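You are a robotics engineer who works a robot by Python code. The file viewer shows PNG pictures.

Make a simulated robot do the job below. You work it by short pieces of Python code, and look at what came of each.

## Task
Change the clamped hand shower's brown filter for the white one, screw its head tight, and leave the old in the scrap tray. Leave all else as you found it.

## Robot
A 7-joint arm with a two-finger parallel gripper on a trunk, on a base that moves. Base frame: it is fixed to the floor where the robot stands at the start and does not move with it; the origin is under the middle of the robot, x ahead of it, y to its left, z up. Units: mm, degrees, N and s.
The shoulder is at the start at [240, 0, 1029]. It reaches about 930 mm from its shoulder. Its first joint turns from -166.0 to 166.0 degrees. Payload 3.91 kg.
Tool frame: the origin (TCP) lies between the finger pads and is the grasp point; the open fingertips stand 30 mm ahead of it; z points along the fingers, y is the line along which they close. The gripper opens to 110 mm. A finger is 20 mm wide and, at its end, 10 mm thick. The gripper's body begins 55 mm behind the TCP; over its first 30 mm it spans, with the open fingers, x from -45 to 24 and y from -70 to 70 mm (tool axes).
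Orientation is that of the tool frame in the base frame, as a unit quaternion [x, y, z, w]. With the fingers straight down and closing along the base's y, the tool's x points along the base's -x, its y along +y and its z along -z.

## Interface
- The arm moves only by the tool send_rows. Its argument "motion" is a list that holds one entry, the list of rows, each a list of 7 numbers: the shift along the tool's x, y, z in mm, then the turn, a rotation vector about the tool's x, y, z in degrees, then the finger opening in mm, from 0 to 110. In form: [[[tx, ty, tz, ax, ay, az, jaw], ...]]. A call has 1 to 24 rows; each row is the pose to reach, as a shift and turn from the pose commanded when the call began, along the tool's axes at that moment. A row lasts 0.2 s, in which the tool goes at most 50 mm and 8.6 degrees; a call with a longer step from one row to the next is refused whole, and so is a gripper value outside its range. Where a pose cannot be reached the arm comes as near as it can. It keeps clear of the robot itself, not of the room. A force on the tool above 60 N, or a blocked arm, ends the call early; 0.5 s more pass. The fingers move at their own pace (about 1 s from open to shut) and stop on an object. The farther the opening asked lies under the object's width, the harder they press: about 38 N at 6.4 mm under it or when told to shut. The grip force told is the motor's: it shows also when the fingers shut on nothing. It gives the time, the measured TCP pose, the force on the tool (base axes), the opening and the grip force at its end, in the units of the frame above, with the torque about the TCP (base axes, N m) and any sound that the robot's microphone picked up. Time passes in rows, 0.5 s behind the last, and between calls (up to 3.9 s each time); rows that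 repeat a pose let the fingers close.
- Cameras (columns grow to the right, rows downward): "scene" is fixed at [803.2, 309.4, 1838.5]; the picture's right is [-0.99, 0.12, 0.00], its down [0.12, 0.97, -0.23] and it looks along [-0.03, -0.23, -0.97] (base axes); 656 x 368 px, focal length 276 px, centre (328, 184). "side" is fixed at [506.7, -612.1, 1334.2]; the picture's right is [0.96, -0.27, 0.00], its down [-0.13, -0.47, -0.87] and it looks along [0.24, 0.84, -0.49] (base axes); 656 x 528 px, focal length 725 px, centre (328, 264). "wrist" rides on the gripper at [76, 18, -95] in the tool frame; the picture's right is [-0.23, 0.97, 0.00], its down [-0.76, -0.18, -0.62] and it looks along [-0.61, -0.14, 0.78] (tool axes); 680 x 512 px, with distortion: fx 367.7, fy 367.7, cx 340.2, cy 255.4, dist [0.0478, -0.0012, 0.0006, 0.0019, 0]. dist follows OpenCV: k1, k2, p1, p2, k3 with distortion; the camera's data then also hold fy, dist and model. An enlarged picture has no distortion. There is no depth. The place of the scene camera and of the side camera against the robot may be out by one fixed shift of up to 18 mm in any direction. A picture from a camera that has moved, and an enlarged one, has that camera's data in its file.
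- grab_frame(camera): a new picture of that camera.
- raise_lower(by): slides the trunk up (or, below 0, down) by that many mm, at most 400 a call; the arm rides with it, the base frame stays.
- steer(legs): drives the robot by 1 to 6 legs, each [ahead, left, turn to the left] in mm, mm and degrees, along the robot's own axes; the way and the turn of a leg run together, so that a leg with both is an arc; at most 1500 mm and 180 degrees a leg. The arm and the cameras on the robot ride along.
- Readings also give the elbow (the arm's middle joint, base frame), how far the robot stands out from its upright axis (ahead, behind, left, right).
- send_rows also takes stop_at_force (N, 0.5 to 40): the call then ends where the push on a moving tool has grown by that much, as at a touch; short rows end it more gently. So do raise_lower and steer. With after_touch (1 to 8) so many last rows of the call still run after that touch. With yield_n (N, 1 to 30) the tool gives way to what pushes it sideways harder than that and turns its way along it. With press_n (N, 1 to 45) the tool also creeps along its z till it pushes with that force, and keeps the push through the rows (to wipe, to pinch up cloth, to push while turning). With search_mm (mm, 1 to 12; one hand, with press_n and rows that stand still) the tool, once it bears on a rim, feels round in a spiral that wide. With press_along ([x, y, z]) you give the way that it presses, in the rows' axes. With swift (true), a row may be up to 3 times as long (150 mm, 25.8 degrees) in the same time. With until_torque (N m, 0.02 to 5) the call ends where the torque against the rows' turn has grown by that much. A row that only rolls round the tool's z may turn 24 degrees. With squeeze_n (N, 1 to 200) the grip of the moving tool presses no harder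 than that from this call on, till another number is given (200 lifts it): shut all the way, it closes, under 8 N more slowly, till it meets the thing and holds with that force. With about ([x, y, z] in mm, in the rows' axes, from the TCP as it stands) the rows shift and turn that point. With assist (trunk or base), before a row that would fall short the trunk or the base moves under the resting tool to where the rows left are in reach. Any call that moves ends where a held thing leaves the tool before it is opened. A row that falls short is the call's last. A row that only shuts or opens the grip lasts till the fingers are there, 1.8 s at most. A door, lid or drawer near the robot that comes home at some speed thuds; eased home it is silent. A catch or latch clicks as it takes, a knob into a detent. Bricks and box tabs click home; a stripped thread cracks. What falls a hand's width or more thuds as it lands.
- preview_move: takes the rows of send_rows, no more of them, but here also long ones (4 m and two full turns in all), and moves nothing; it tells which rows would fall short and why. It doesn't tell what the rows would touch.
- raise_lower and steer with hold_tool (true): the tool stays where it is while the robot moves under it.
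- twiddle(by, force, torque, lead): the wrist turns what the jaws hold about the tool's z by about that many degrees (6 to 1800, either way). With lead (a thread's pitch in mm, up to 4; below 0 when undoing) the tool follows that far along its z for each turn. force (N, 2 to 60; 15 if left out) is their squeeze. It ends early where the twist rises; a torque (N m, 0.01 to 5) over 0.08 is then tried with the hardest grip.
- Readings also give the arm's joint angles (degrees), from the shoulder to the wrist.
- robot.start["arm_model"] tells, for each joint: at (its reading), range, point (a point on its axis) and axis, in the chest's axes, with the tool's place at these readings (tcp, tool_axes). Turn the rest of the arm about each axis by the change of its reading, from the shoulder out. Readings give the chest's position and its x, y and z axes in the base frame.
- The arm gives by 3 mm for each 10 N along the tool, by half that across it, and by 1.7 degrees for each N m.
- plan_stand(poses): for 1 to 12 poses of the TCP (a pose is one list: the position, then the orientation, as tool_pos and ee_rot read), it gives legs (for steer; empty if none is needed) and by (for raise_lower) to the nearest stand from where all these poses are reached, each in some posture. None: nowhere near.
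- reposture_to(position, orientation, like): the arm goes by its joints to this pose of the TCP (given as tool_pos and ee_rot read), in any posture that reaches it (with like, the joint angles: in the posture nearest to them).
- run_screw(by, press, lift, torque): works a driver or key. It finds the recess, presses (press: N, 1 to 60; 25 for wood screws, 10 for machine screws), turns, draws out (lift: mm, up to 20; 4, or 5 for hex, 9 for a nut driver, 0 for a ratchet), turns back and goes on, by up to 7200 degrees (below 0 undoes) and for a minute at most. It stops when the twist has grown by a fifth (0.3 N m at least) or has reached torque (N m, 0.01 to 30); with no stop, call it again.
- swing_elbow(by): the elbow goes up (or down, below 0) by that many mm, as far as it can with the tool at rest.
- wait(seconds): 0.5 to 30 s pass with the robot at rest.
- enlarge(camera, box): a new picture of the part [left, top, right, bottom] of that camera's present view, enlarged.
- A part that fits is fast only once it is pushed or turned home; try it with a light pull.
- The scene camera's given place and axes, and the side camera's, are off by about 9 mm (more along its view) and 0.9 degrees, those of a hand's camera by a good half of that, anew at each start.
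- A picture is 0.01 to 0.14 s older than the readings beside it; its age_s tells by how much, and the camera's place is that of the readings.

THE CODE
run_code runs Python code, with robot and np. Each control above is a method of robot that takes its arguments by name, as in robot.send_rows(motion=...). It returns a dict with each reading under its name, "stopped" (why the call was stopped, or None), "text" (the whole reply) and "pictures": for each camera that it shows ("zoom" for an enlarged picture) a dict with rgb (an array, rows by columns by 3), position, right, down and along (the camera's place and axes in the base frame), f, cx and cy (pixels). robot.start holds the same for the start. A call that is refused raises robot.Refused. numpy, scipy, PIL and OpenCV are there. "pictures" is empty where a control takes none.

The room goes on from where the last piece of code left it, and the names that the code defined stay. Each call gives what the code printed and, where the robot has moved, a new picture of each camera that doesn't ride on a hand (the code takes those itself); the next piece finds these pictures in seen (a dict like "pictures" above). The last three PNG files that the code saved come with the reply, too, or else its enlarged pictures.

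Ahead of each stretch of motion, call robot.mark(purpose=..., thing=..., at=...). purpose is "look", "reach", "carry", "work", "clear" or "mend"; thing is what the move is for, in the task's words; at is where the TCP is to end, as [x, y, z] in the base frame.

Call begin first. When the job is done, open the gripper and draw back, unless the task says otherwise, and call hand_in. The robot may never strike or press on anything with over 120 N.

Request:
begin()

```text
The code runs in /workdir/runs/start0.
time: 0.0
tool_pos: [493.0, 51.3, 1146.8]
ee_rot: [0.0, 1.0, 0.0, 0.0]
ft_force: [-0.6, 0.2, 0.3]
torque: [0.02, -0.03, -0.03]
opening: 110.1
grasp_force: 0.1
joint angles: [56.1, 109.8, -41.3, 121.6, -43.4, 115.2, -94.5]
elbow: [445.3, -262.5, 1174.7]
trunk travel left (down, up): [-544.0, 138.0]
robot x, y, heading: [-0.3, -5.0, 0.0]
stands out: [538.0, 340.0, 340.0, 340.0]
chest position: [138.7, -0.3, 1028.4]
chest axes: [[1.0, 0.0, 0.0], [0.0, 1.0, 0.0], [0.0, 0.0, 1.0]]
at 0 s; pictures: scene, side
```

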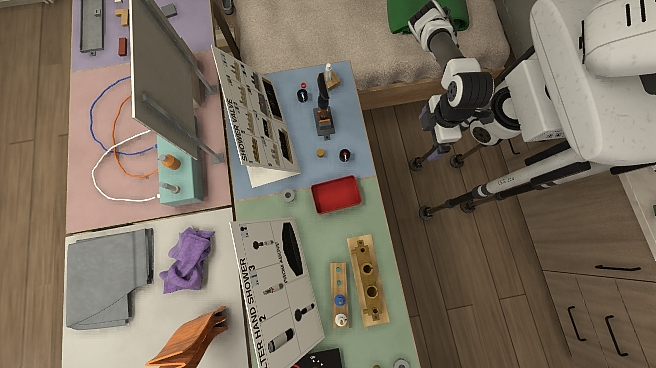

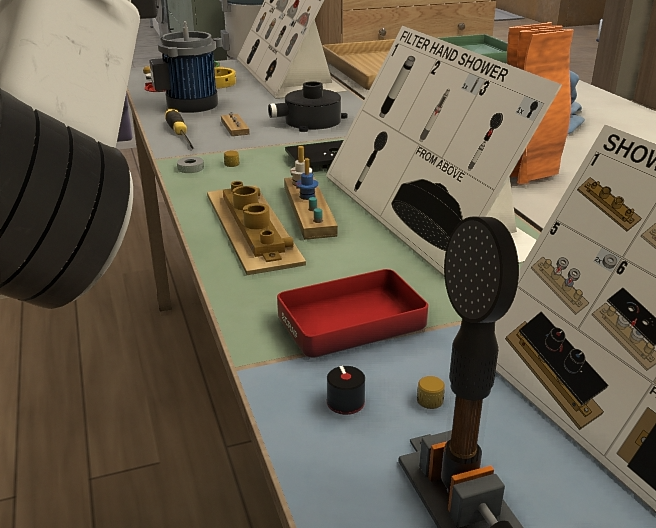

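```python
from PIL import Image
import json
print(robot.start.keys())
for k,v in robot.start.items():
    if k not in ('pictures',): print(k, v)
for k,p in robot.start['pictures'].items():
    print(k,{a:b for a,b in p.items() if a!='rgb'})
def save(p,name):
    Image.fromarray(np.asarray(p['rgb']).astype(np.uint8)).save(name)
def zoom(cam,box,name):
    r=robot.enlarge(camera=cam,box=box)
    p=r['pictures']['zoom']; save(p,name); return p
z1=zoom('scene',[280,50,380,175],'z1.png')
z2=zoom('side',[380,200,600,528],'z2.png')
z3=zoom('side',[320,15,570,275],'z3.png')
print({a:b for a,b in z1.items() if a!='rgb'}, z1['rgb'].shape)
```

```text
dict_keys(['stopped', 'text', 'time', 'tool_pos', 'ee_rot', 'ft_force', 'torque', 'opening', 'grasp_force', 'joint angles', 'elbow', 'trunk travel left (down, up)', 'robot x, y, heading', 'stands out', 'chest position', 'chest axes', 'pictures', 'arm_model'])
stopped None
text time: 0.0
tool_pos: [493.0, 51.3, 1146.8]
ee_rot: [0.0, 1.0, 0.0, 0.0]
ft_force: [-0.6, 0.2, 0.3]
torque: [0.02, -0.03, -0.03]
opening: 110.1
grasp_force: 0.1
joint angles: [56.1, 109.8, -41.3, 121.6, -43.4, 115.2, -94.5]
elbow: [445.3, -262.5, 1174.7]
trunk travel left (down, up): [-544.0, 138.0]
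robot x, y, heading: [-0.3, -5.0, 0.0]
stands out: [538.0, 340.0, 340.0, 340.0]
chest position: [138.7, -0.3, 1028.4]
chest axes: [[1.0, 0.0, 0.0], [0.0, 1.0, 0.0], [0.0, 0.0, 1.0]]
time 0.0
tool_pos [493.0, 51.3, 1146.8]
ee_rot [0.0, 1.0, 0.0, 0.0]
ft_force [-0.6, 0.2, 0.3]
torque [0.02, -0.03, -0.03]
opening 110.1
grasp_force 0.1
joint angles [56.1, 109.8, -41.3, 121.6, -43.4, 115.2, -94.5]
elbow [445.3, -262.5, 1174.7]
trunk travel left (down, up) [-544.0, 138.0]
robot x, y, heading [-0.3, -5.0, 0.0]
stands out [538.0, 340.0, 340.0, 340.0]
chest position [138.7, -0.3, 1028.4]
chest axes [[1.0, 0.0, 0.0], [0.0, 1.0, 0.0], [0.0, 0.0, 1.0]]
arm_model {'at': [56.05, 109.76, -41.33, 121.57, -43.38, 115.16, -94.49], 'range': [[-164.0, 164.0], [-66.0, 124.0], [-147.0, 147.0], [2.0, 147.0], [-164.0, 164.0], [-115.0, 115.0], [-172.0, 172.0]], 'point': [[100.0, 0.0, 100.0], [100.0, 0.0, 0.0], [156.8, -84.3, 36.5], [303.5, -260.6, 146.6], [335.0, -169.4, 218.8], [352.3, 51.5, 322.9], [352.3, 51.5, 252.9]], 'axis': [[0.0, 0.0, -1.0], [-0.8296, -0.5584, 0.0], [0.5255, -0.7807, 0.3381], [-0.7476, -0.2341, 0.6215], [0.0709, 0.9023, 0.4252], [-0.9969, 0.0784, -0.0001], [0.0001, 0.0, -1.0]], 'slides': [False, False, False, False, False, False, False], 'tcp': [352.4, 51.5, 117.9], 'tool_axes': [[-1.0, 0.0001, -0.0001], [0.0001, 1.0, 0.0], [0.0001, 0.0, -1.0]]}
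scene {'position': array([ 803.2,  309.4, 1838.5]), 'right': array([-0.9927,  0.1204,  0.    ]), 'down': array([ 0.1172,  0.9666, -0.2279]), 'along': array([-0.0274, -0.2262, -0.9737]), 'f': 276.1, 'cx': 328.0, 'cy': 184.0, 'age_s': 0.029}
wrist {'position': array([ 418.4,   69. , 1243.5]), 'right': array([ 2.274e-01,  9.738e-01, -1.000e-04]), 'down': array([ 0.7619, -0.1779,  0.6228]), 'along': array([ 0.6065, -0.1417, -0.7824]), 'f': 367.7, 'cx': 340.2, 'cy': 255.4, 'fy': 367.7, 'dist': array([ 0.0478, -0.0012,  0.0006,  0.0019,  0.    ]), 'model': 'radial', 'age_s': 0.017}
side {'position': array([ 506.7, -612.1, 1334.2]), 'right': array([ 0.963 , -0.2695,  0.    ]), 'down': array([-0.1313, -0.4691, -0.8733]), 'along': array([ 0.2354,  0.841 , -0.4871]), 'f': 725.3, 'cx': 328.0, 'cy': 264.0, 'age_s': 0.021}
{'position': array([ 803.2,  309.4, 1838.5]), 'right': array([-0.9927,  0.1204,  0.    ]), 'down': array([ 0.1172,  0.9666, -0.2279]), 'along': array([-0.0274, -0.2262, -0.9737]), 'f': 813.0, 'cx': 322.1, 'cy': 394.5, 'age_s': 0.029} (368, 656, 3)
at 0 s; pictures: z1.png, z2.png, z3.png
```

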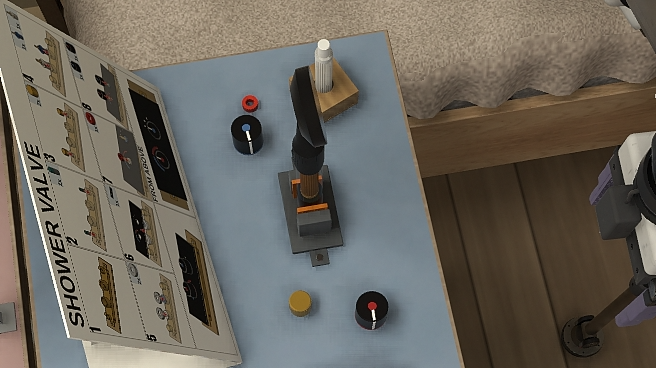

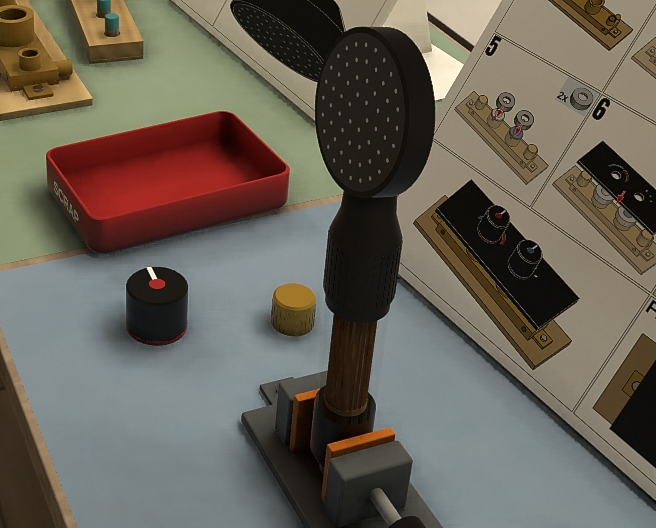

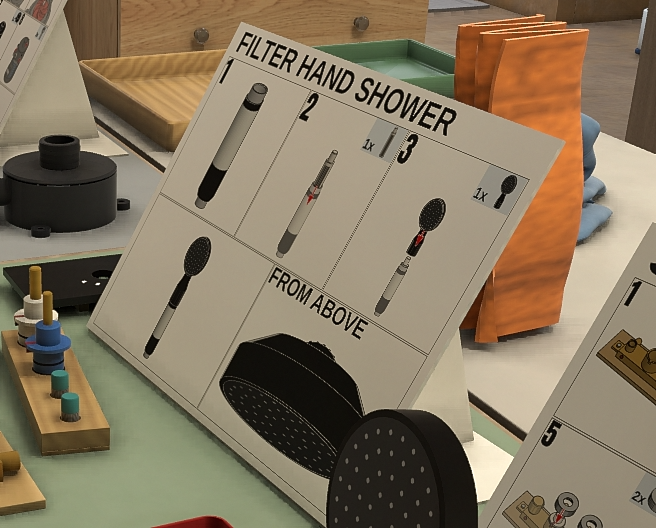

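```python
z1=zoom('side',[370,35,470,150],'z1.png')
z2=zoom('side',[440,70,550,185],'z2.png')
w0=robot.grab_frame(camera='wrist')['pictures']['wrist']; save(w0,'w0.png')
```

```text
at 0 s; pictures: z1.png, z2.png, w0.png
```

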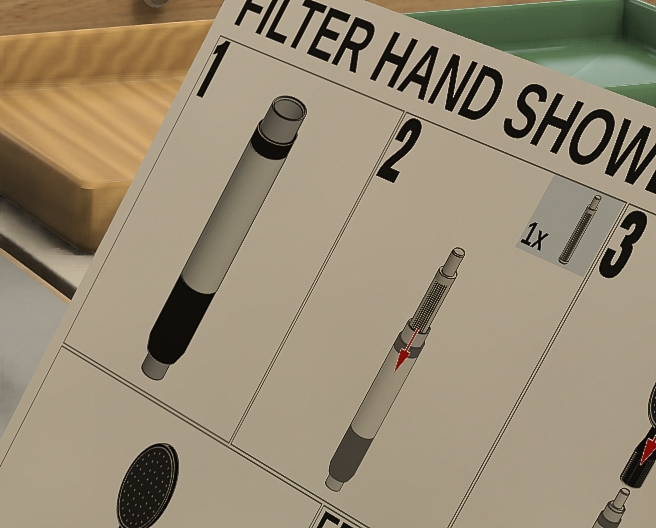

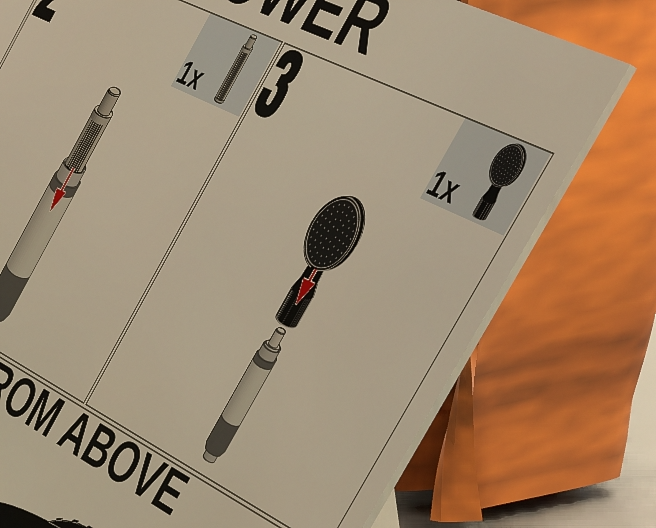

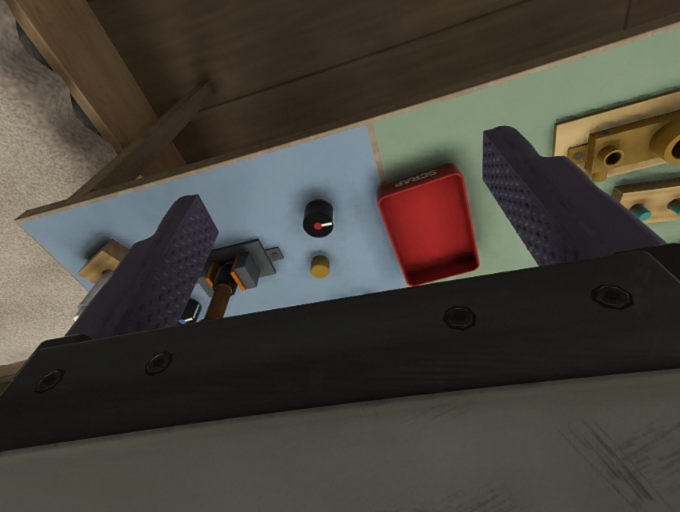

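```python
import cv2
from scipy.spatial.transform import Rotation as Rot
np.set_printoptions(precision=2,suppress=True,linewidth=150)
def ray(p,u,v):
    if 'dist' in p and p['dist'] is not None and np.any(p['dist']):
        K=np.array([[p['f'],0,p['cx']],[0,p.get('fy',p['f']),p['cy']],[0,0,1]])
        x,y=cv2.undistortPoints(np.array([[[u,v]]],float),K,np.array(p['dist'],float))[0,0]
    else:
        x=(u-p['cx'])/p['f']; y=(v-p['cy'])/p.get('fy',p['f'])
    d=x*np.array(p['right'])+y*np.array(p['down'])+np.array(p['along'])
    return np.array(p['position'],float), d/np.linalg.norm(d)
def tri(*rays):
    A=np.zeros((3,3));b=np.zeros(3)
    for o,d in rays:
        M=np.eye(3)-np.outer(d,d);A+=M;b+=M@o
    X=np.linalg.solve(A,b)
    return X,[float(round(np.linalg.norm((np.eye(3)-np.outer(d,d))@(X-o)),1)) for o,d in rays]
def onz(p,u,v,z):
    o,d=ray(p,u,v); return o+d*(z-o[2])/d[2]
def proj(p,X):
    X=np.atleast_2d(X)-p['position']
    c=np.stack([X@p['right'],X@p['down'],X@p['along']],1)
    if 'dist' in p and p['dist'] is not None and np.any(p['dist']):
        K=np.array([[p['f'],0,p['cx']],[0,p.get('fy',p['f']),p['cy']],[0,0,1]])
        return cv2.projectPoints(c,np.zeros(3),np.zeros(3),K,np.array(p['dist'],float))[0][:,0]
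    return np.stack([p['cx']+p['f']*c[:,0]/c[:,2],p['cy']+p.get('fy',p['f'])*c[:,1]/c[:,2]],1)
sA=zoom('scene',[290,55,360,145],'z1.png')
sB=zoom('side',[400,205,560,400],'z2.png')
sC=zoom('side',[390,365,560,528],'z3.png')
for s in (sA,sB,sC): print(s['f'],s['cx'],s['cy'])
```

```text
1129.1 340.3 527.5
1964.0 -83.6 159.8
2349.5 -148.2 -327.2
at 0 s; pictures: z1.png, z2.png, z3.png
```

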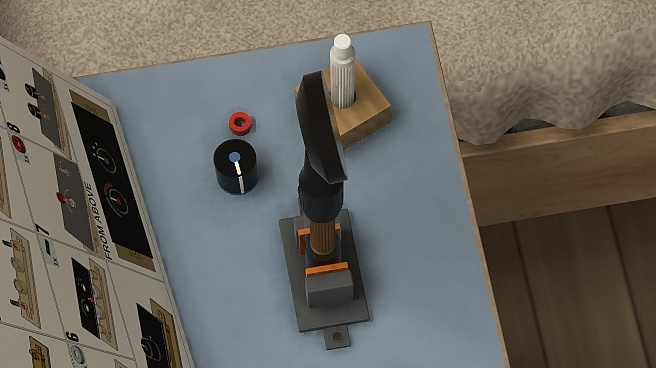

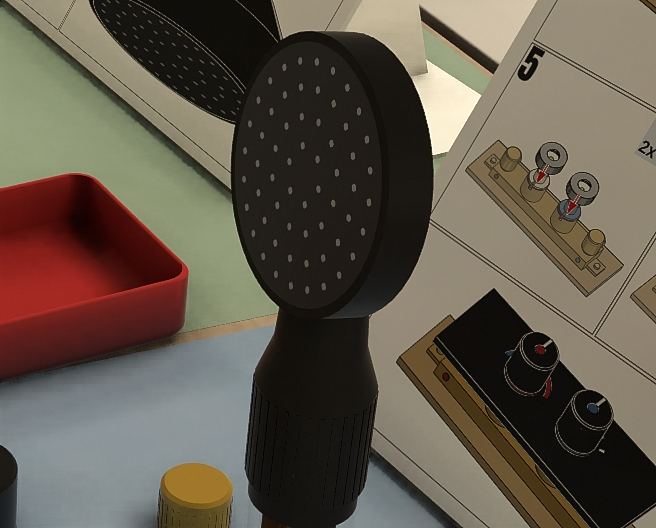

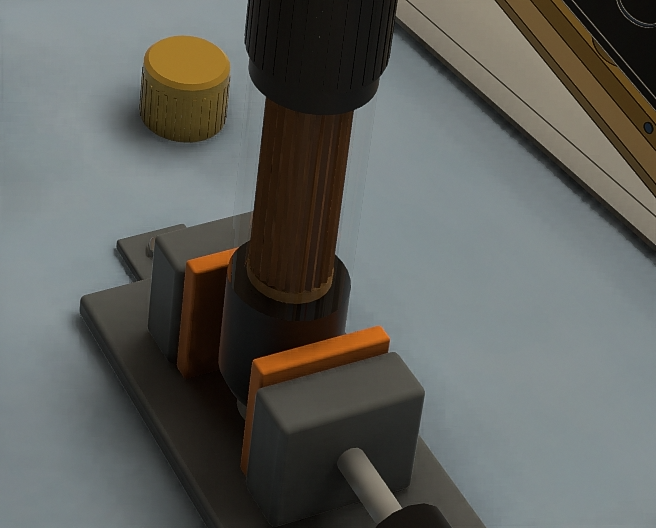

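```python
sc0=robot.start['pictures']['scene']; sd0=robot.start['pictures']['side']
sD=zoom('scene',[300,135,380,220],'z1.png')
sE=zoom('side',[220,250,470,430],'z2.png')
wZ=zoom('wrist',[170,110,500,330],'z3.png')
for s in (sD,sE,wZ): print(s['f'],s['cx'],s['cy'],s['position'],s.get('dist'))
```

```text
1195.6 276.0 212.1 [ 803.2  309.4 1838.5] None
1903.3 283.4 64.6 [ 506.7 -612.1 1334.2] None
764.8 351.3 329.3 [ 418.4   69.  1243.5] None
at 0 s; pictures: z1.png, z2.png, z3.png
```

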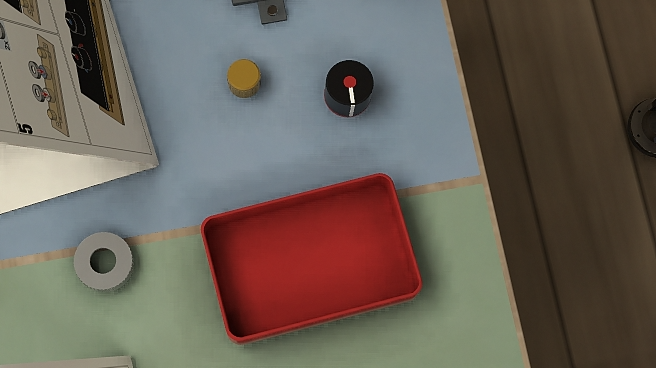

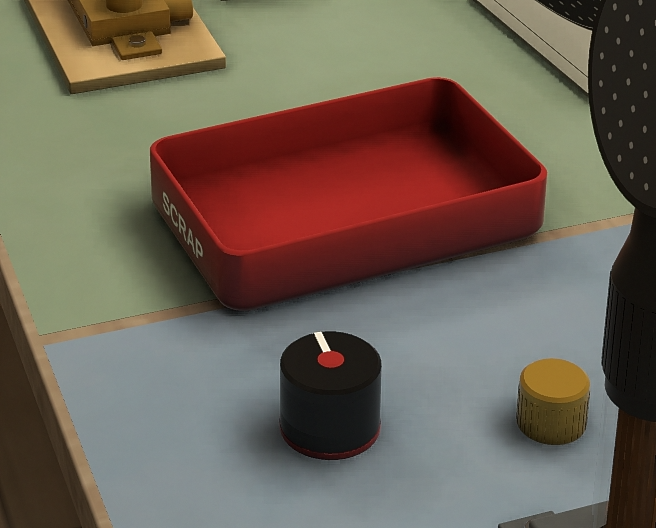

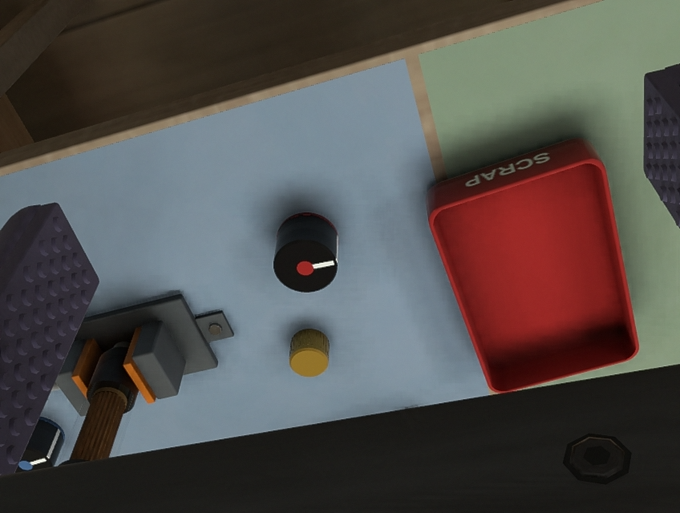

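```python
feats={
'red':[(sD,349.5,81.5),(sE,331,359),(wZ,305,268)],
'yel':[(sD,243.5,74.5),(sE,554.5,378.5),(wZ,309,360)],
'bluecorner':[(sD,479.5,174.5),(sE,45,346),(wZ,405,59)],
'greencorner':[(sD,481,182),(sE,39,335),(wZ,419,54)],
'tray_near_r':[(sD,389,176),(sE,228,254),(wZ,432,210)],
'tray_near_l':[(sD,420,295),(sE,153,142),(wZ,602,161)],
'tray_far_l':[(sD,234,341),(sE,445,78),(wZ,636,357)],
'tray_far_r':[(sD,204,220),(sE,545,176),(wZ,494,390)],
}
for k,v in feats.items():
    rs=[ray(*a) for a in v]
    print(k,tri(*rs),'| sc+sd',tri(rs[0],rs[1])[0],'sd+w',tri(rs[1],rs[2])[0], 'sc+w',tri(rs[0],rs[2])[0])
```

```text
red (array([689.39, -24.05, 844.2 ]), [10.0, 8.2, 13.6]) | sc+sd [694.66 -25.91 854.47] sd+w [684.78 -20.03 844.42] sc+w [693.4 -33.2 816.5]
yel (array([779.92, -46.02, 829.28]), [11.1, 9.9, 15.5]) | sc+sd [784.64 -47.32 841.9 ] sd+w [774.41 -41.93 829.59] sc+w [787.27 -56.98 799.32]
bluecorner (array([583.17,  62.85, 811.25]), [8.6, 6.4, 11.9]) | sc+sd [589.22  60.77 818.47] sd+w [579.24  65.65 812.  ] sc+w [582.81  58.23 784.86]
greencorner (array([582.29,  70.55, 811.79]), [9.6, 6.3, 12.2]) | sc+sd [588.48  68.   819.27] sd+w [578.02  73.84 812.37] sc+w [582.18  66.18 785.11]
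tray_near_r (array([667.14,  62.74, 842.23]), [8.9, 8.4, 13.3]) | sc+sd [672.91  61.14 851.69] sd+w [662.58  65.32 843.44] sc+w [669.49  57.66 816.5 ]
tray_near_l (array([656.2 , 166.04, 841.64]), [7.5, 8.0, 11.8]) | sc+sd [661.56 165.55 849.84] sd+w [651.04 165.3  845.27] sc+w [657.86 164.73 819.16]
tray_far_l (array([816.4 , 186.27, 840.39]), [7.5, 9.2, 12.2]) | sc+sd [819.92 185.65 850.81] sd+w [809.91 185.25 843.71] sc+w [821.91 184.71 819.36]
tray_far_r (array([828.89,  82.93, 840.46]), [10.0, 10.2, 14.7]) | sc+sd [832.85  81.49 852.92] sd+w [822.77  85.17 841.86] sc+w [836.12  77.85 815.3 ]
at 0 s; pictures: none, as the robot has not moved
```

```python
wL=zoom('wrist',[50,170,250,350],'z1.png')
wR=zoom('wrist',[460,110,680,290],'z2.png')
def pose(r): return np.array(r['tool_pos'],float), Rot.from_quat(r['ee_rot'])
P0,R0=pose(robot.start)
for nm,p,s in (('L',wL,-1),('R',wR,1)):
    for x in (-10,10):
        print(nm,x,proj(p,P0+R0.apply([x,55*s,30])),proj(p,P0+R0.apply([x,65*s,30])))
print('cam in tool',R0.inv().apply(w0['position']-P0),[R0.inv().apply(w0[k]) for k in ('right','down','along')])
# rough shower geometry
print('collar bottom',tri(ray(sA,322,208),ray(sC,315,80)))
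print('top',tri(ray(sA,316,125),ray(sB,340,40)))
print('white top', [onz(sA,343,41,z) for z in (900,920,940)])
```

```text
L -10 [[536.74 233.75]] [[476.44 245.39]]
L 10 [[476.94 124.94]] [[412.33 138.55]]
R -10 [[123.2 260. ]] [[199.06 245.36]]
R 10 [[123.96 124.45]] [[206.83 106.99]]
cam in tool [ 74.6  17.7 -96.7] [array([-0.23,  0.97,  0.  ]), array([-0.76, -0.18, -0.62]), array([-0.61, -0.14,  0.78])]
collar bottom (array([ 756.04, -181.93,  944.83]), [3.8, 3.8])
top (array([ 759.61, -165.7 , 1095.53]), [4.3, 4.3])
white top [array([ 717.15, -379.22,  900.  ]), array([ 718.99, -364.54,  920.  ]), array([ 720.82, -349.87,  940.  ])]
at 0 s; pictures: z1.png, z2.png
```

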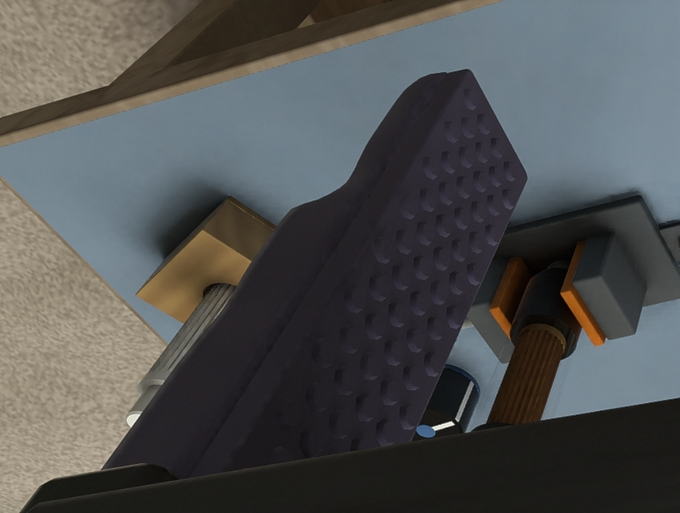

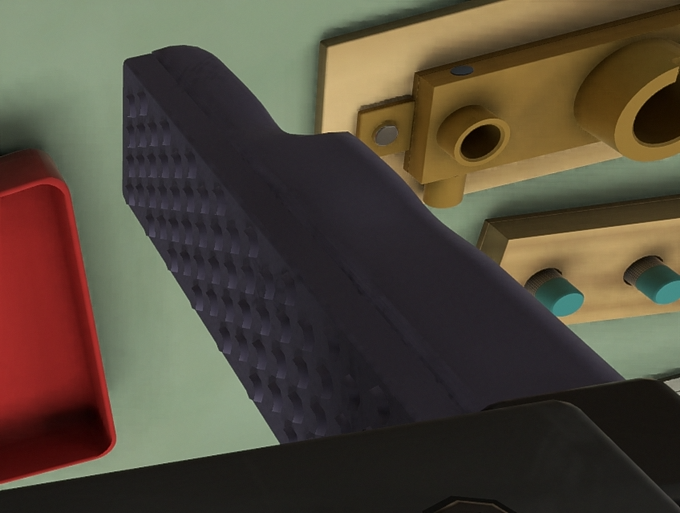

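```python
def Rdown(yaw):  # tool z down, turned by yaw (deg) about base +z from the start orientation
    return Rot.from_euler('z',yaw,degrees=True)*Rot.from_quat([0,1,0,0])
poses=[list(p)+list(Rdown(0).as_quat()) for p in ([750,-175,1200],[750,-175,1000],[720,-370,900],[720,-370,1150],[740,125,860],[665,-130,930])]
poses=[[float(a) for a in p] for p in poses]
print(robot.plan_stand(poses=poses)['text'])
def rows_to(P,R,targets):
    out=[]
    for (p,r,j) in targets:
        out.append([float(a) for a in list(R.inv().apply(np.array(p)-P))+list((R.inv()*r).as_rotvec(degrees=True))+[j]])
    return out
print(robot.preview_move(motion=[rows_to(P0,R0,[([620,-70,1190],Rdown(0),110),([750,-175,1200],Rdown(0),110)])])['text'])
hS=zoom('scene',[305,65,345,120],'z1.png')
hD=zoom('side',[435,210,530,335],'z2.png')
cD=zoom('side',[380,165,480,260],'z3.png')
```

```text
legs: [[75.0, -75.0, 0.0]]
by: 100.0
every row is in reach
at 0 s; pictures: scene, side, z1.png, z2.png, z3.png
```

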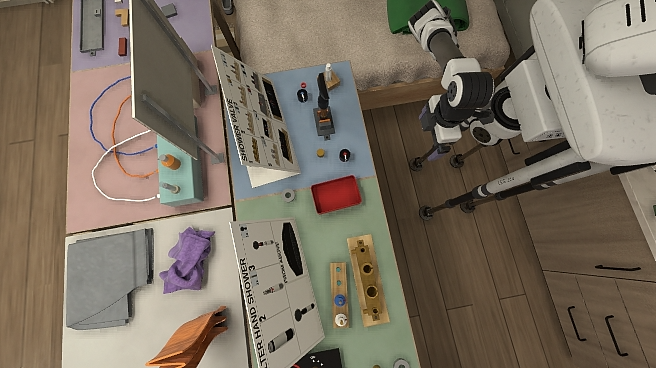

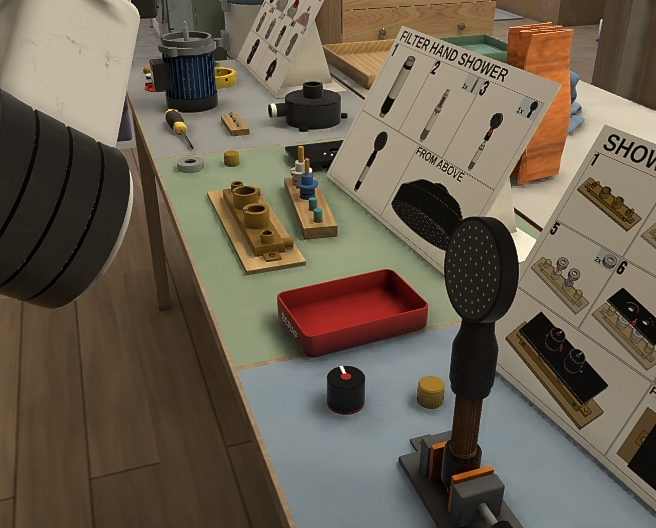

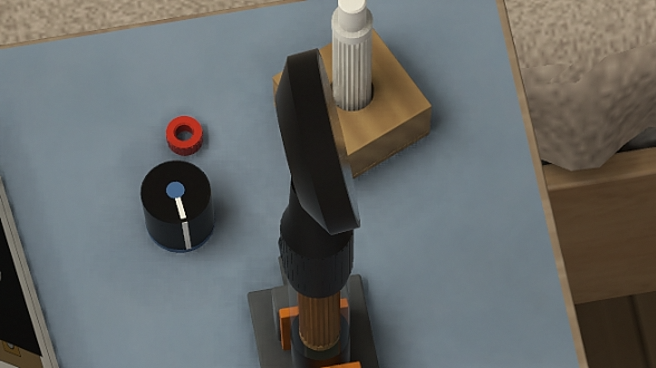

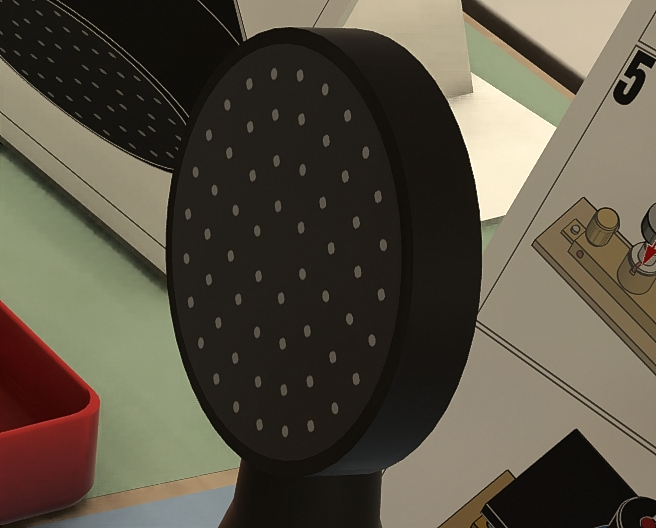

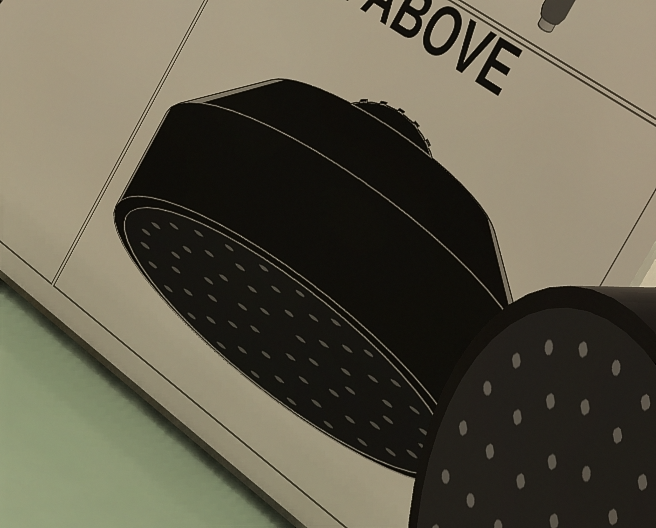

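```python
from scipy import ndimage as ndi
from scipy.optimize import least_squares
def blobs(p,poly=None,thr=25,amin=15,amax=300):
    g=np.asarray(p['rgb']).astype(float).mean(2)
    bg=ndi.median_filter(g,25)
    m=((g-bg)>thr)&(bg<50)
    lab,n=ndi.label(m); out=[]
    for i in range(1,n+1):
        a=(lab==i).sum()
        if amin<=a<=amax:
            v,u=ndi.center_of_mass((g-bg)*(lab==i))
            if poly is None or poly(u,v): out.append((u,v))
    return np.array(out)
B=blobs(hD,lambda u,v:((u-285)/110)**2+((v-252)/195)**2<1)
print(len(B))
c=B.mean(0); C=np.cov((B-c).T); L=np.linalg.cholesky(np.linalg.inv(C)); N=(B-c)@L
rr=np.linalg.norm(N,axis=1); print(np.sort(rr))
im=np.clip((np.asarray(hS['rgb'])/255.)**0.5*255,0,255).astype(np.uint8)
Image.fromarray(im[20:368,220:440]).resize((660,1044),Image.LANCZOS).save('z1.png')
```

```text
60
[0.43 0.43 0.45 0.45 0.47 0.47 0.89 0.89 0.89 0.9  0.9  0.9  0.9  0.9  0.9  0.9  0.9  0.9  1.32 1.32 1.33 1.33 1.33 1.34 1.34 1.35 1.35 1.35 1.36
 1.36 1.37 1.37 1.37 1.37 1.37 1.38 1.69 1.7  1.7  1.7  1.71 1.71 1.72 1.72 1.73 1.74 1.74 1.75 1.76 1.77 1.78 1.79 1.79 1.8  1.81 1.81 1.82 1.82
 1.82 1.82]
at 0 s; pictures: z1.png
```

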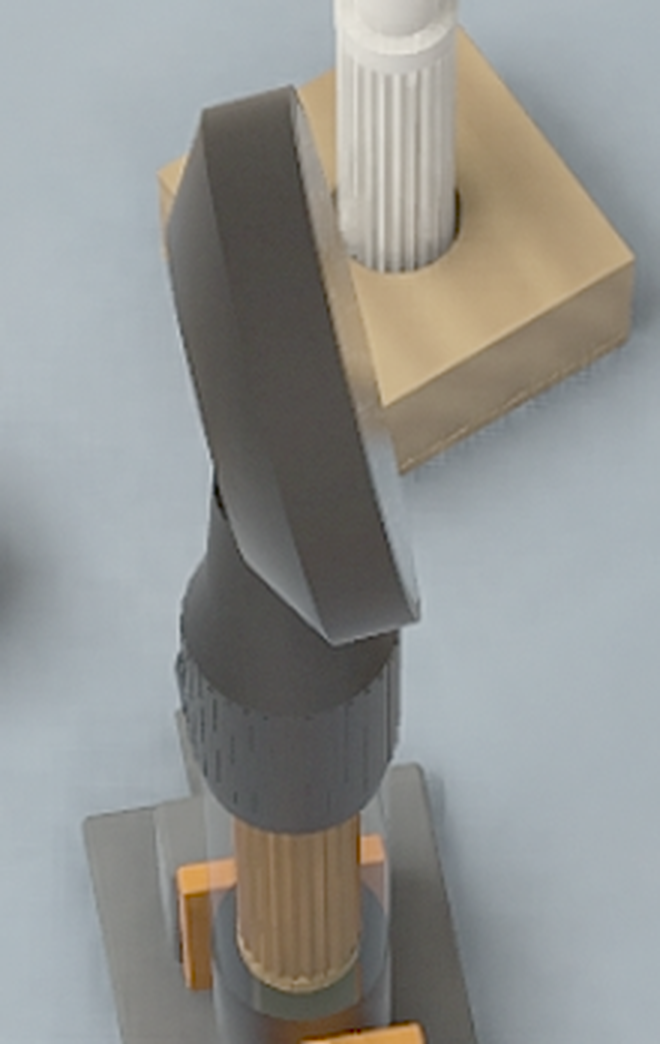

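```python
def fitface(p,B,dist,az0=190,el0=0):
    c=B.mean(0); C=np.cov((B-c).T); L=np.linalg.cholesky(np.linalg.inv(C)); rr=np.linalg.norm((B-c)@L,axis=1)
    ring=np.digitize(rr,[0.65,1.1,1.55])
    rs=[ray(p,u,v) for u,v in B]; o=rs[0][0]; D=np.array([d for _,d in rs])
    def res(x):
        az,el=np.radians(x[:2]); n=np.array([np.cos(az)*np.cos(el),np.sin(az)*np.cos(el),np.sin(el)])
        Cc=o+ray(p,x[2],x[3])[1]*dist
        X=o+D*(((Cc-o)@n)/(D@n))[:,None]
        return np.linalg.norm(X-Cc,axis=1)-x[4:8][ring]
    s=least_squares(res,[az0,el0,c[0],c[1],8,16,24,32])
    return s.x,o+ray(p,s.x[2],s.x[3])[1]*dist,np.sqrt(np.mean(s.fun**2))
print(fitface(hD,B,570))
```

```text
(array([183.5 ,   9.91, 279.08, 251.72,   8.42,  16.72,  25.12,  32.69]), array([ 743.89, -173.5 , 1058.03]), np.float64(0.03389686268703116))
at 0 s; pictures: none, as the robot has not moved
```

```python
am=robot.start['arm_model']
def fk(q,chest):
    T=np.eye(4)
    pts=[]
    for i in range(7):
        p=np.array(am['point'][i]);a=np.array(am['axis'][i]);a=a/np.linalg.norm(a)
        pts.append((T@np.r_[p,1])[:3]+chest)
        Rm=Rot.from_rotvec(a*np.radians(q[i]-am['at'][i])).as_matrix()
        M=np.eye(4);M[:3,:3]=Rm;M[:3,3]=p-Rm@p
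        T=T@M
    return (T@np.r_[am['tcp'],1])[:3]+chest, T[:3,:3]@np.array(am['tool_axes']).T, pts
seq=[[620,-70,1190],[750,-175,1170],[750,-175,1060],[750,-175,1160],[665,-130,1150],[665,-130,930],[665,-130,1070],[750,-175,1070],[750,-175,1010],[750,-175,1170],[740,125,1000],[740,125,900],[740,125,1100],[720,-370,1100],[720,-370,920],[720,-370,1170],[750,-175,1170]]
print(robot.preview_move(motion=[rows_to(P0,R0,[(p,Rdown(0),110) for p in seq])])['text'])
for p in poses: print(p[:3],robot.plan_stand(poses=[p])['text'].replace('\n',' '))
```

```text
would fall short: row 14, 15, 16, 17 (row 14: joint 6, 7 at its end (1 is at the shoulder); short by 71.0 mm and 0.0 degrees; another posture of the arm reaches the last pose; with assist the robot looks for a place from which the rows are in reach)
[750.0, -175.0, 1200.0] legs: [[75.0, 0.0, 0.0]] by: 100.0
[750.0, -175.0, 1000.0] legs: [] by: 0.0
[720.0, -370.0, 900.0] legs: [[0.0, -75.0, 0.0]] by: 0.0
[720.0, -370.0, 1150.0] legs: [[75.0, -75.0, 0.0]] by: 100.0
[740.0, 125.0, 860.0] legs: [] by: 0.0
[665.0, -130.0, 930.0] legs: [] by: 0.0
at 0 s; pictures: scene, side
```

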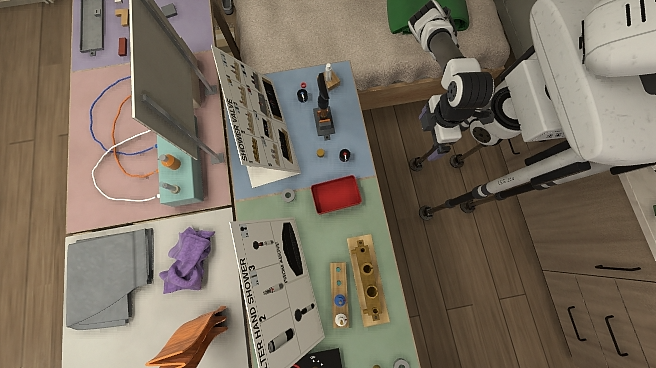

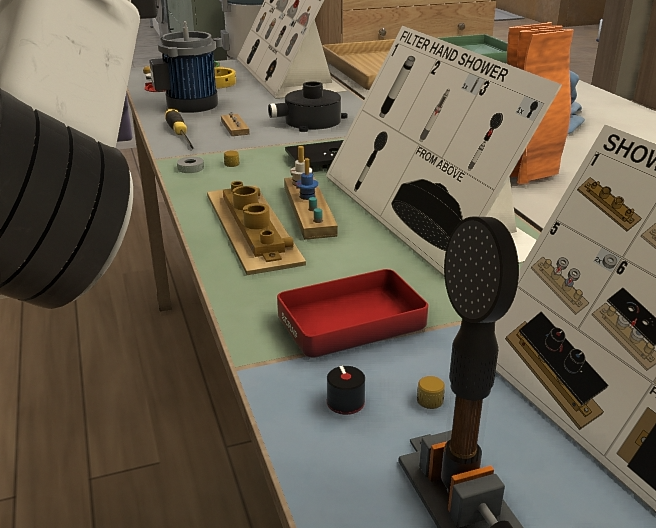

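```python
fz=zoom('scene',[350,40,620,260],'z1.png')
for u,v,z in ((362,92,400),(430,85,400),(500,75,400),(362,108,200),(420,163,0),(457,160,0),(427,212,0),(467,207,0),(358,61,810),(375,175,810),(417,360,810)):
    print(u,v,onz(sc0,u,v,z))
```

```text
362 92 [ 500.85 -545.37  400.  ]
430 85 [  99.81 -542.61  400.  ]
500 75 [-323.35 -557.86  400.  ]
362 108 [ 476.02 -549.35  200.  ]
420 163 [  97.5  -189.65    0.  ]
457 160 [-163.18 -180.09    0.  ]
427 212 [118.08 152.62   0.  ]
467 207 [-155.05  151.86    0.  ]
358 61 [ 582.12 -449.71  810.  ]
375 175 [590.1   56.91 810.  ]
417 360 [552.56 703.5  810.  ]
at 0 s; pictures: z1.png
```

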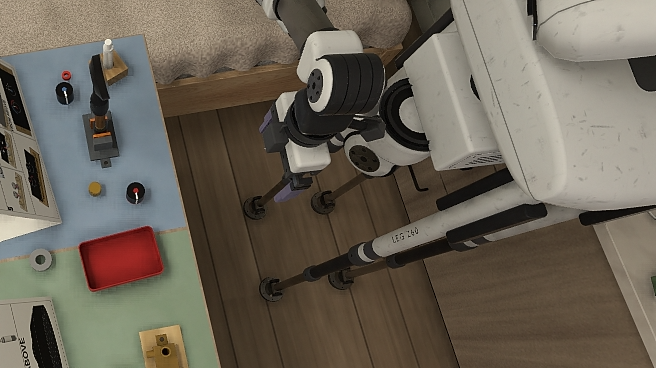

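```python
W={}   # wrist pictures with tool poses
W['w0']=dict(p=w0,P=P0,R=R0)
def show(r):
    print({k:r.get(k) for k in ('stopped','time','tool_pos','ft_force','torque','opening','grasp_force','joint angles','elbow','chest position')})
    R=Rot.from_quat(r['ee_rot']); x=R.apply([1,0,0]); print('yaw',round(np.degrees(np.arctan2(-x[1],-x[0])),2),'z',R.apply([0,0,1])*57.3)
def wrist(name):
    r=robot.grab_frame(camera='wrist'); p=r['pictures']['wrist']; save(p,name+'.png')
    P,R=pose(last); W[name]=dict(p=p,P=P,R=R); return p
robot.mark(purpose='reach',thing="hand shower's head",at=[568,-24,1247])
last=robot.steer(legs=[[75,-75,0]]); print(last['text'])
w1=wrist('w1')
last=robot.raise_lower(by=100); print(last['text'])
w2=wrist('w2')
```

```text
time: 1.5
tool_pos: [566.2, -24.1, 1146.6]
ee_rot: [0.0, 1.0, 0.0, 0.0]
ft_force: [-1.1, -0.1, 0.0]
torque: [0.0, -0.02, 0.0]
opening: 110.1
grasp_force: 0.0
joint angles: [56.1, 109.8, -41.3, 121.6, -43.4, 115.2, -94.5]
elbow: [517.2, -334.6, 1177.4]
trunk travel left (down, up): [-544.0, 138.0]
robot x, y, heading: [73.1, -75.6, -0.0]
stands out: [539.0, 340.0, 340.0, 340.0]
chest position: [213.6, -75.3, 1028.8]
chest axes: [[1.0, 0.0, -0.0002], [0.0, 1.0, 0.0003], [0.0002, -0.0003, 1.0]]
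time: 3.3
tool_pos: [567.0, -23.6, 1246.9]
ee_rot: [0.0, 1.0, 0.0, 0.0]
ft_force: [0.0, 1.3, 0.5]
torque: [-0.01, -0.01, -0.03]
opening: 110.1
grasp_force: 0.0
joint angles: [56.1, 109.8, -41.3, 121.6, -43.3, 115.1, -94.5]
elbow: [514.6, -337.3, 1273.5]
trunk travel left (down, up): [-644.0, 38.0]
robot x, y, heading: [73.5, -76.0, -0.0]
stands out: [538.0, 340.0, 340.0, 340.0]
chest position: [213.3, -74.8, 1128.9]
chest axes: [[1.0, 0.0, -0.0002], [0.0, 1.0, 0.0], [0.0002, 0.0, 1.0]]
at 3 s; pictures: scene, side, w1.png, w2.png
```

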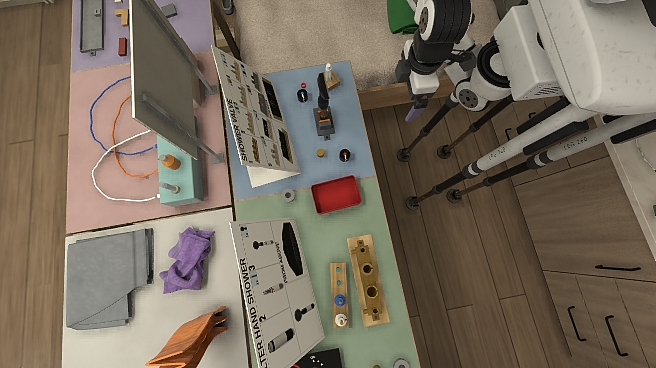

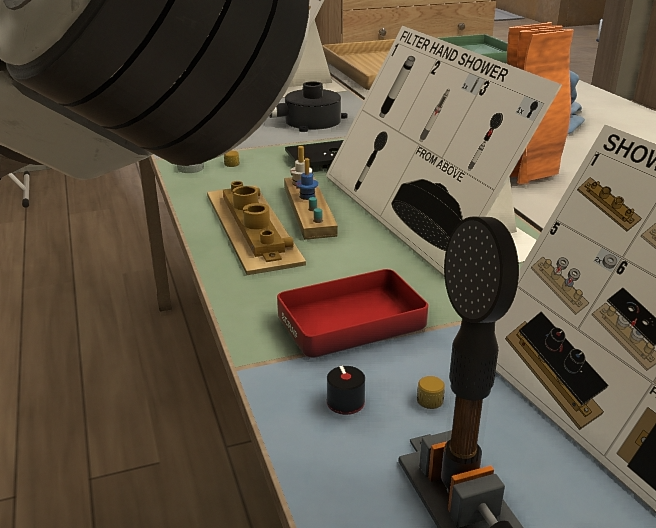

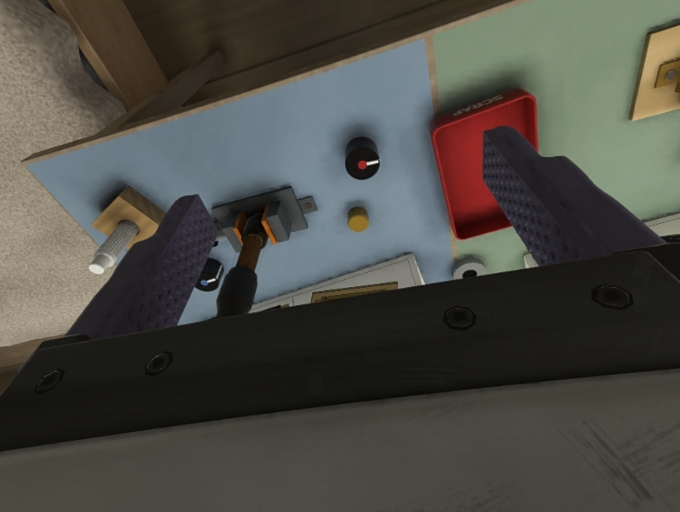

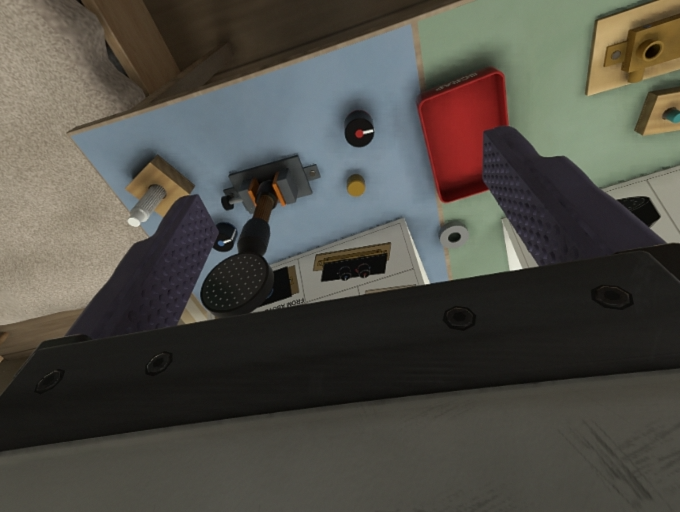

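```python
Z={}
Z['w0']=[wZ,wL,wR]
def wz(name,box,fn):
    p=zoom('wrist',box,fn); Z.setdefault(name,[]).append(p); return p
a=wz('w2',[180,190,300,320],'z1.png')
b=wz('w2',[60,110,250,260],'z2.png')
c=wz('w2',[280,90,480,260],'z3.png')
for k,v in W.items(): print(k,v['R'].inv().apply(v['p']['position']-v['P']),v['p']['position'],v['p']['along']*57.3)
print(a['position'],b['position'],c['position'])
```

```text
w0 [ 74.6  17.7 -96.7] [ 418.4   69.  1243.5] [ 34.75  -8.12 -44.83]
w1 [ 74.4  16.2 -95.6] [ 491.8   -7.9 1242.2] [ 34.74  -8.1  -44.84]
w2 [ 75.1  15.7 -95.4] [ 491.9   -7.9 1342.3] [ 34.83  -8.07 -44.78]
[ 491.9   -7.9 1342.3] [ 491.9   -7.9 1342.3] [ 491.9   -7.9 1342.3]
at 3 s; pictures: z1.png, z2.png, z3.png
```

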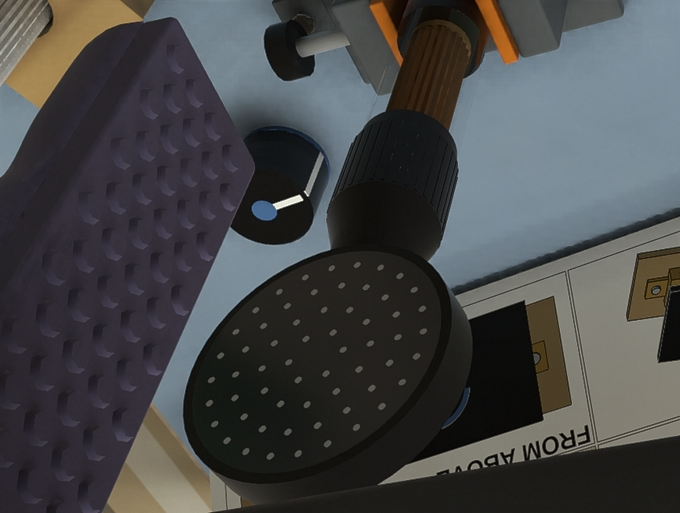

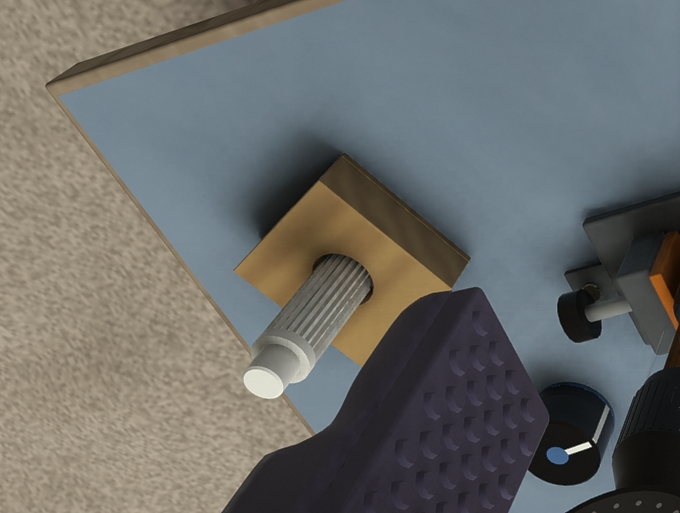

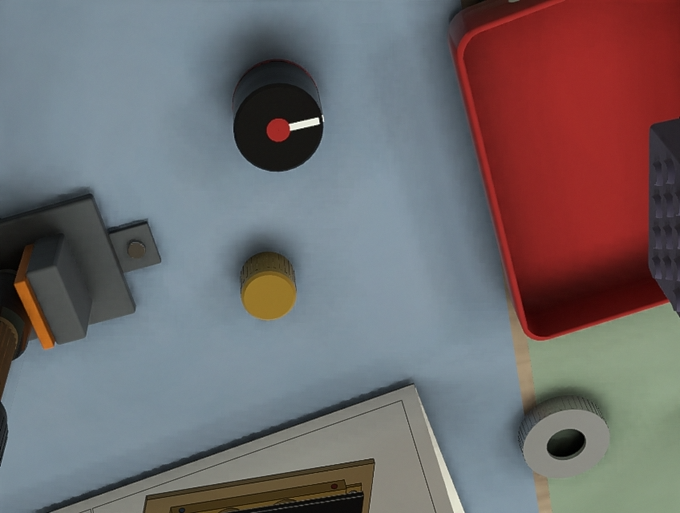

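```python
def yawof(R):
    x=R.apply([1,0,0]); return np.degrees(np.arctan2(-x[1],-x[0]))
cmd=dict(P=np.array([566.8,-24.3,1246.7]),yaw=0.0,jaw=110)
def ease(n):
    t=np.arange(1,n+1)/n
    return t if n<3 else 0.5*t+0.5*(3*t**2-2*t**3)
def send(pts,**kw):
    """pts: list of (P,yaw,jaw) absolute, tool down"""
    global last
    rows=[]
    Rc=Rdown(cmd['yaw'])
    for p,y,j in pts:
        rows.append([float(a) for a in list(Rc.inv().apply(np.array(p,float)-cmd['P']))+[0,0,-(y-cmd['yaw']),j]])
    last=robot.send_rows(motion=[rows],**kw)
    if last['stopped'] is None:
        cmd.update(P=np.array(pts[-1][0],float),yaw=pts[-1][1],jaw=pts[-1][2])
    else:
        P,R=pose(last); y=yawof(R); mid=(cmd['yaw']+pts[-1][1])/2
        y+=360*np.round((mid-y)/360)
        cmd.update(P=P,yaw=y,jaw=pts[-1][2])
    show(last)
    return last
def line(P,yaw=None,jaw=None,v=35,w=6.8,n=None):
    P=np.array(P,float); yaw=cmd['yaw'] if yaw is None else yaw; jaw=cmd['jaw'] if jaw is None else jaw
    if n is None: n=int(max(1,np.ceil(np.linalg.norm(P-cmd['P'])/v),np.ceil(abs(yaw-cmd['yaw'])/w)))
    return [(cmd['P']+(P-cmd['P'])*s,cmd['yaw']+(yaw-cmd['yaw'])*s,jaw) for s in ease(n)]
robot.mark(purpose='reach',thing="hand shower's head",at=[750,-175,1055])
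send(line([675,-110,1200],-70))
print(last['text'], last['pictures'].keys())
w3=wrist('w3')
```

```text
{'stopped': None, 'time': 6.7, 'tool_pos': [674.5, -109.8, 1199.3], 'ft_force': [-1.1, -0.5, -0.4], 'torque': [-0.04, 0.01, -0.02], 'opening': 110.1, 'grasp_force': 0.0, 'joint angles': [72.4, 116.6, -61.1, 113.3, -53.4, 102.5, -57.9], 'elbow': [438.9, -368.2, 1305.3], 'chest position': [213.1, -74.8, 1129.1]}
yaw -69.89 z [  0.07   0.09 -57.3 ]
time: 6.7
tool_pos: [674.5, -109.8, 1199.3]
ee_rot: [0.573, 0.82, 0.001, 0.0]
ft_force: [-1.1, -0.5, -0.4]
torque: [-0.04, 0.01, -0.02]
opening: 110.1
grasp_force: 0.0
joint angles: [72.4, 116.6, -61.1, 113.3, -53.4, 102.5, -57.9]
elbow: [438.9, -368.2, 1305.3]
joints allow a turn about the tool's z of: [0.0, -120.0]
trunk travel left (down, up): [-644.0, 38.0]
robot x, y, heading: [73.5, -76.0, -0.0]
stands out: [670.0, 340.0, 340.0, 364.0]
chest position: [213.1, -74.8, 1129.1]
chest axes: [[1.0, 0.0, 0.0], [0.0, 1.0, 0.0], [0.0, 0.0, 1.0]] dict_keys([])
at 7 s; pictures: scene, side, w3.png
```

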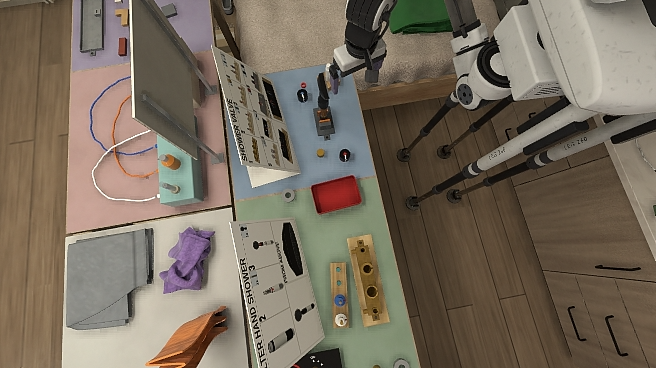

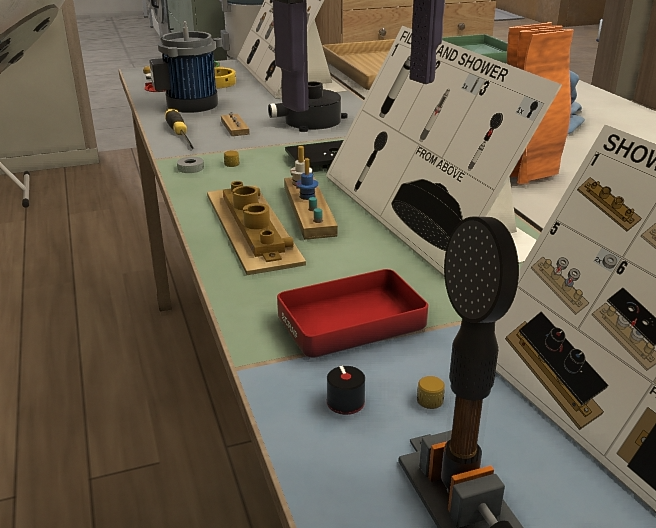

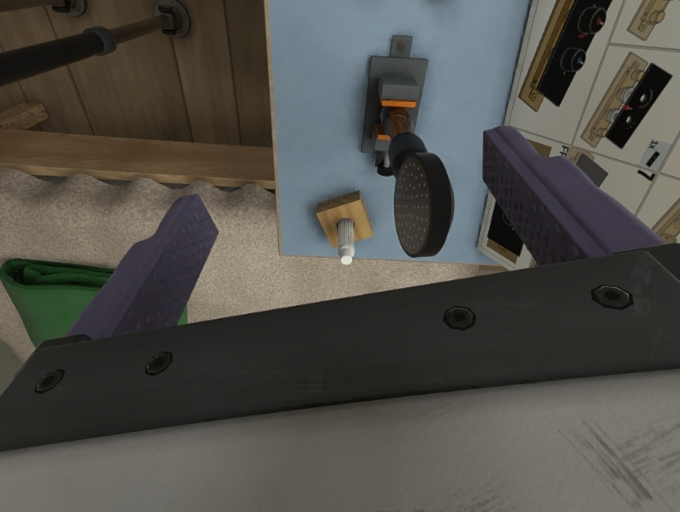

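```python
a=wz('w3',[345,120,485,265],'z1.png')
b=wz('w3',[270,175,400,280],'z2.png')
c=wz('w3',[330,25,470,160],'z3.png')
S3=zoom('side',[260,0,460,130],'s3.png')
Rc=Rdown(cmd['yaw'])
print(robot.preview_move(motion=[rows_to(cmd['P'],Rc,[([725,-155,1170],Rdown(-130),110),([750,-175,1140],Rdown(-176),110),([750,-175,1055],Rdown(-176),110)])])['text'])
save(a,'z1.png');save(b,'z2.png');save(c,'z3.png')
```

```text
every row is in reach
at 7 s; pictures: scene, side, z1.png, z2.png, z3.png
```

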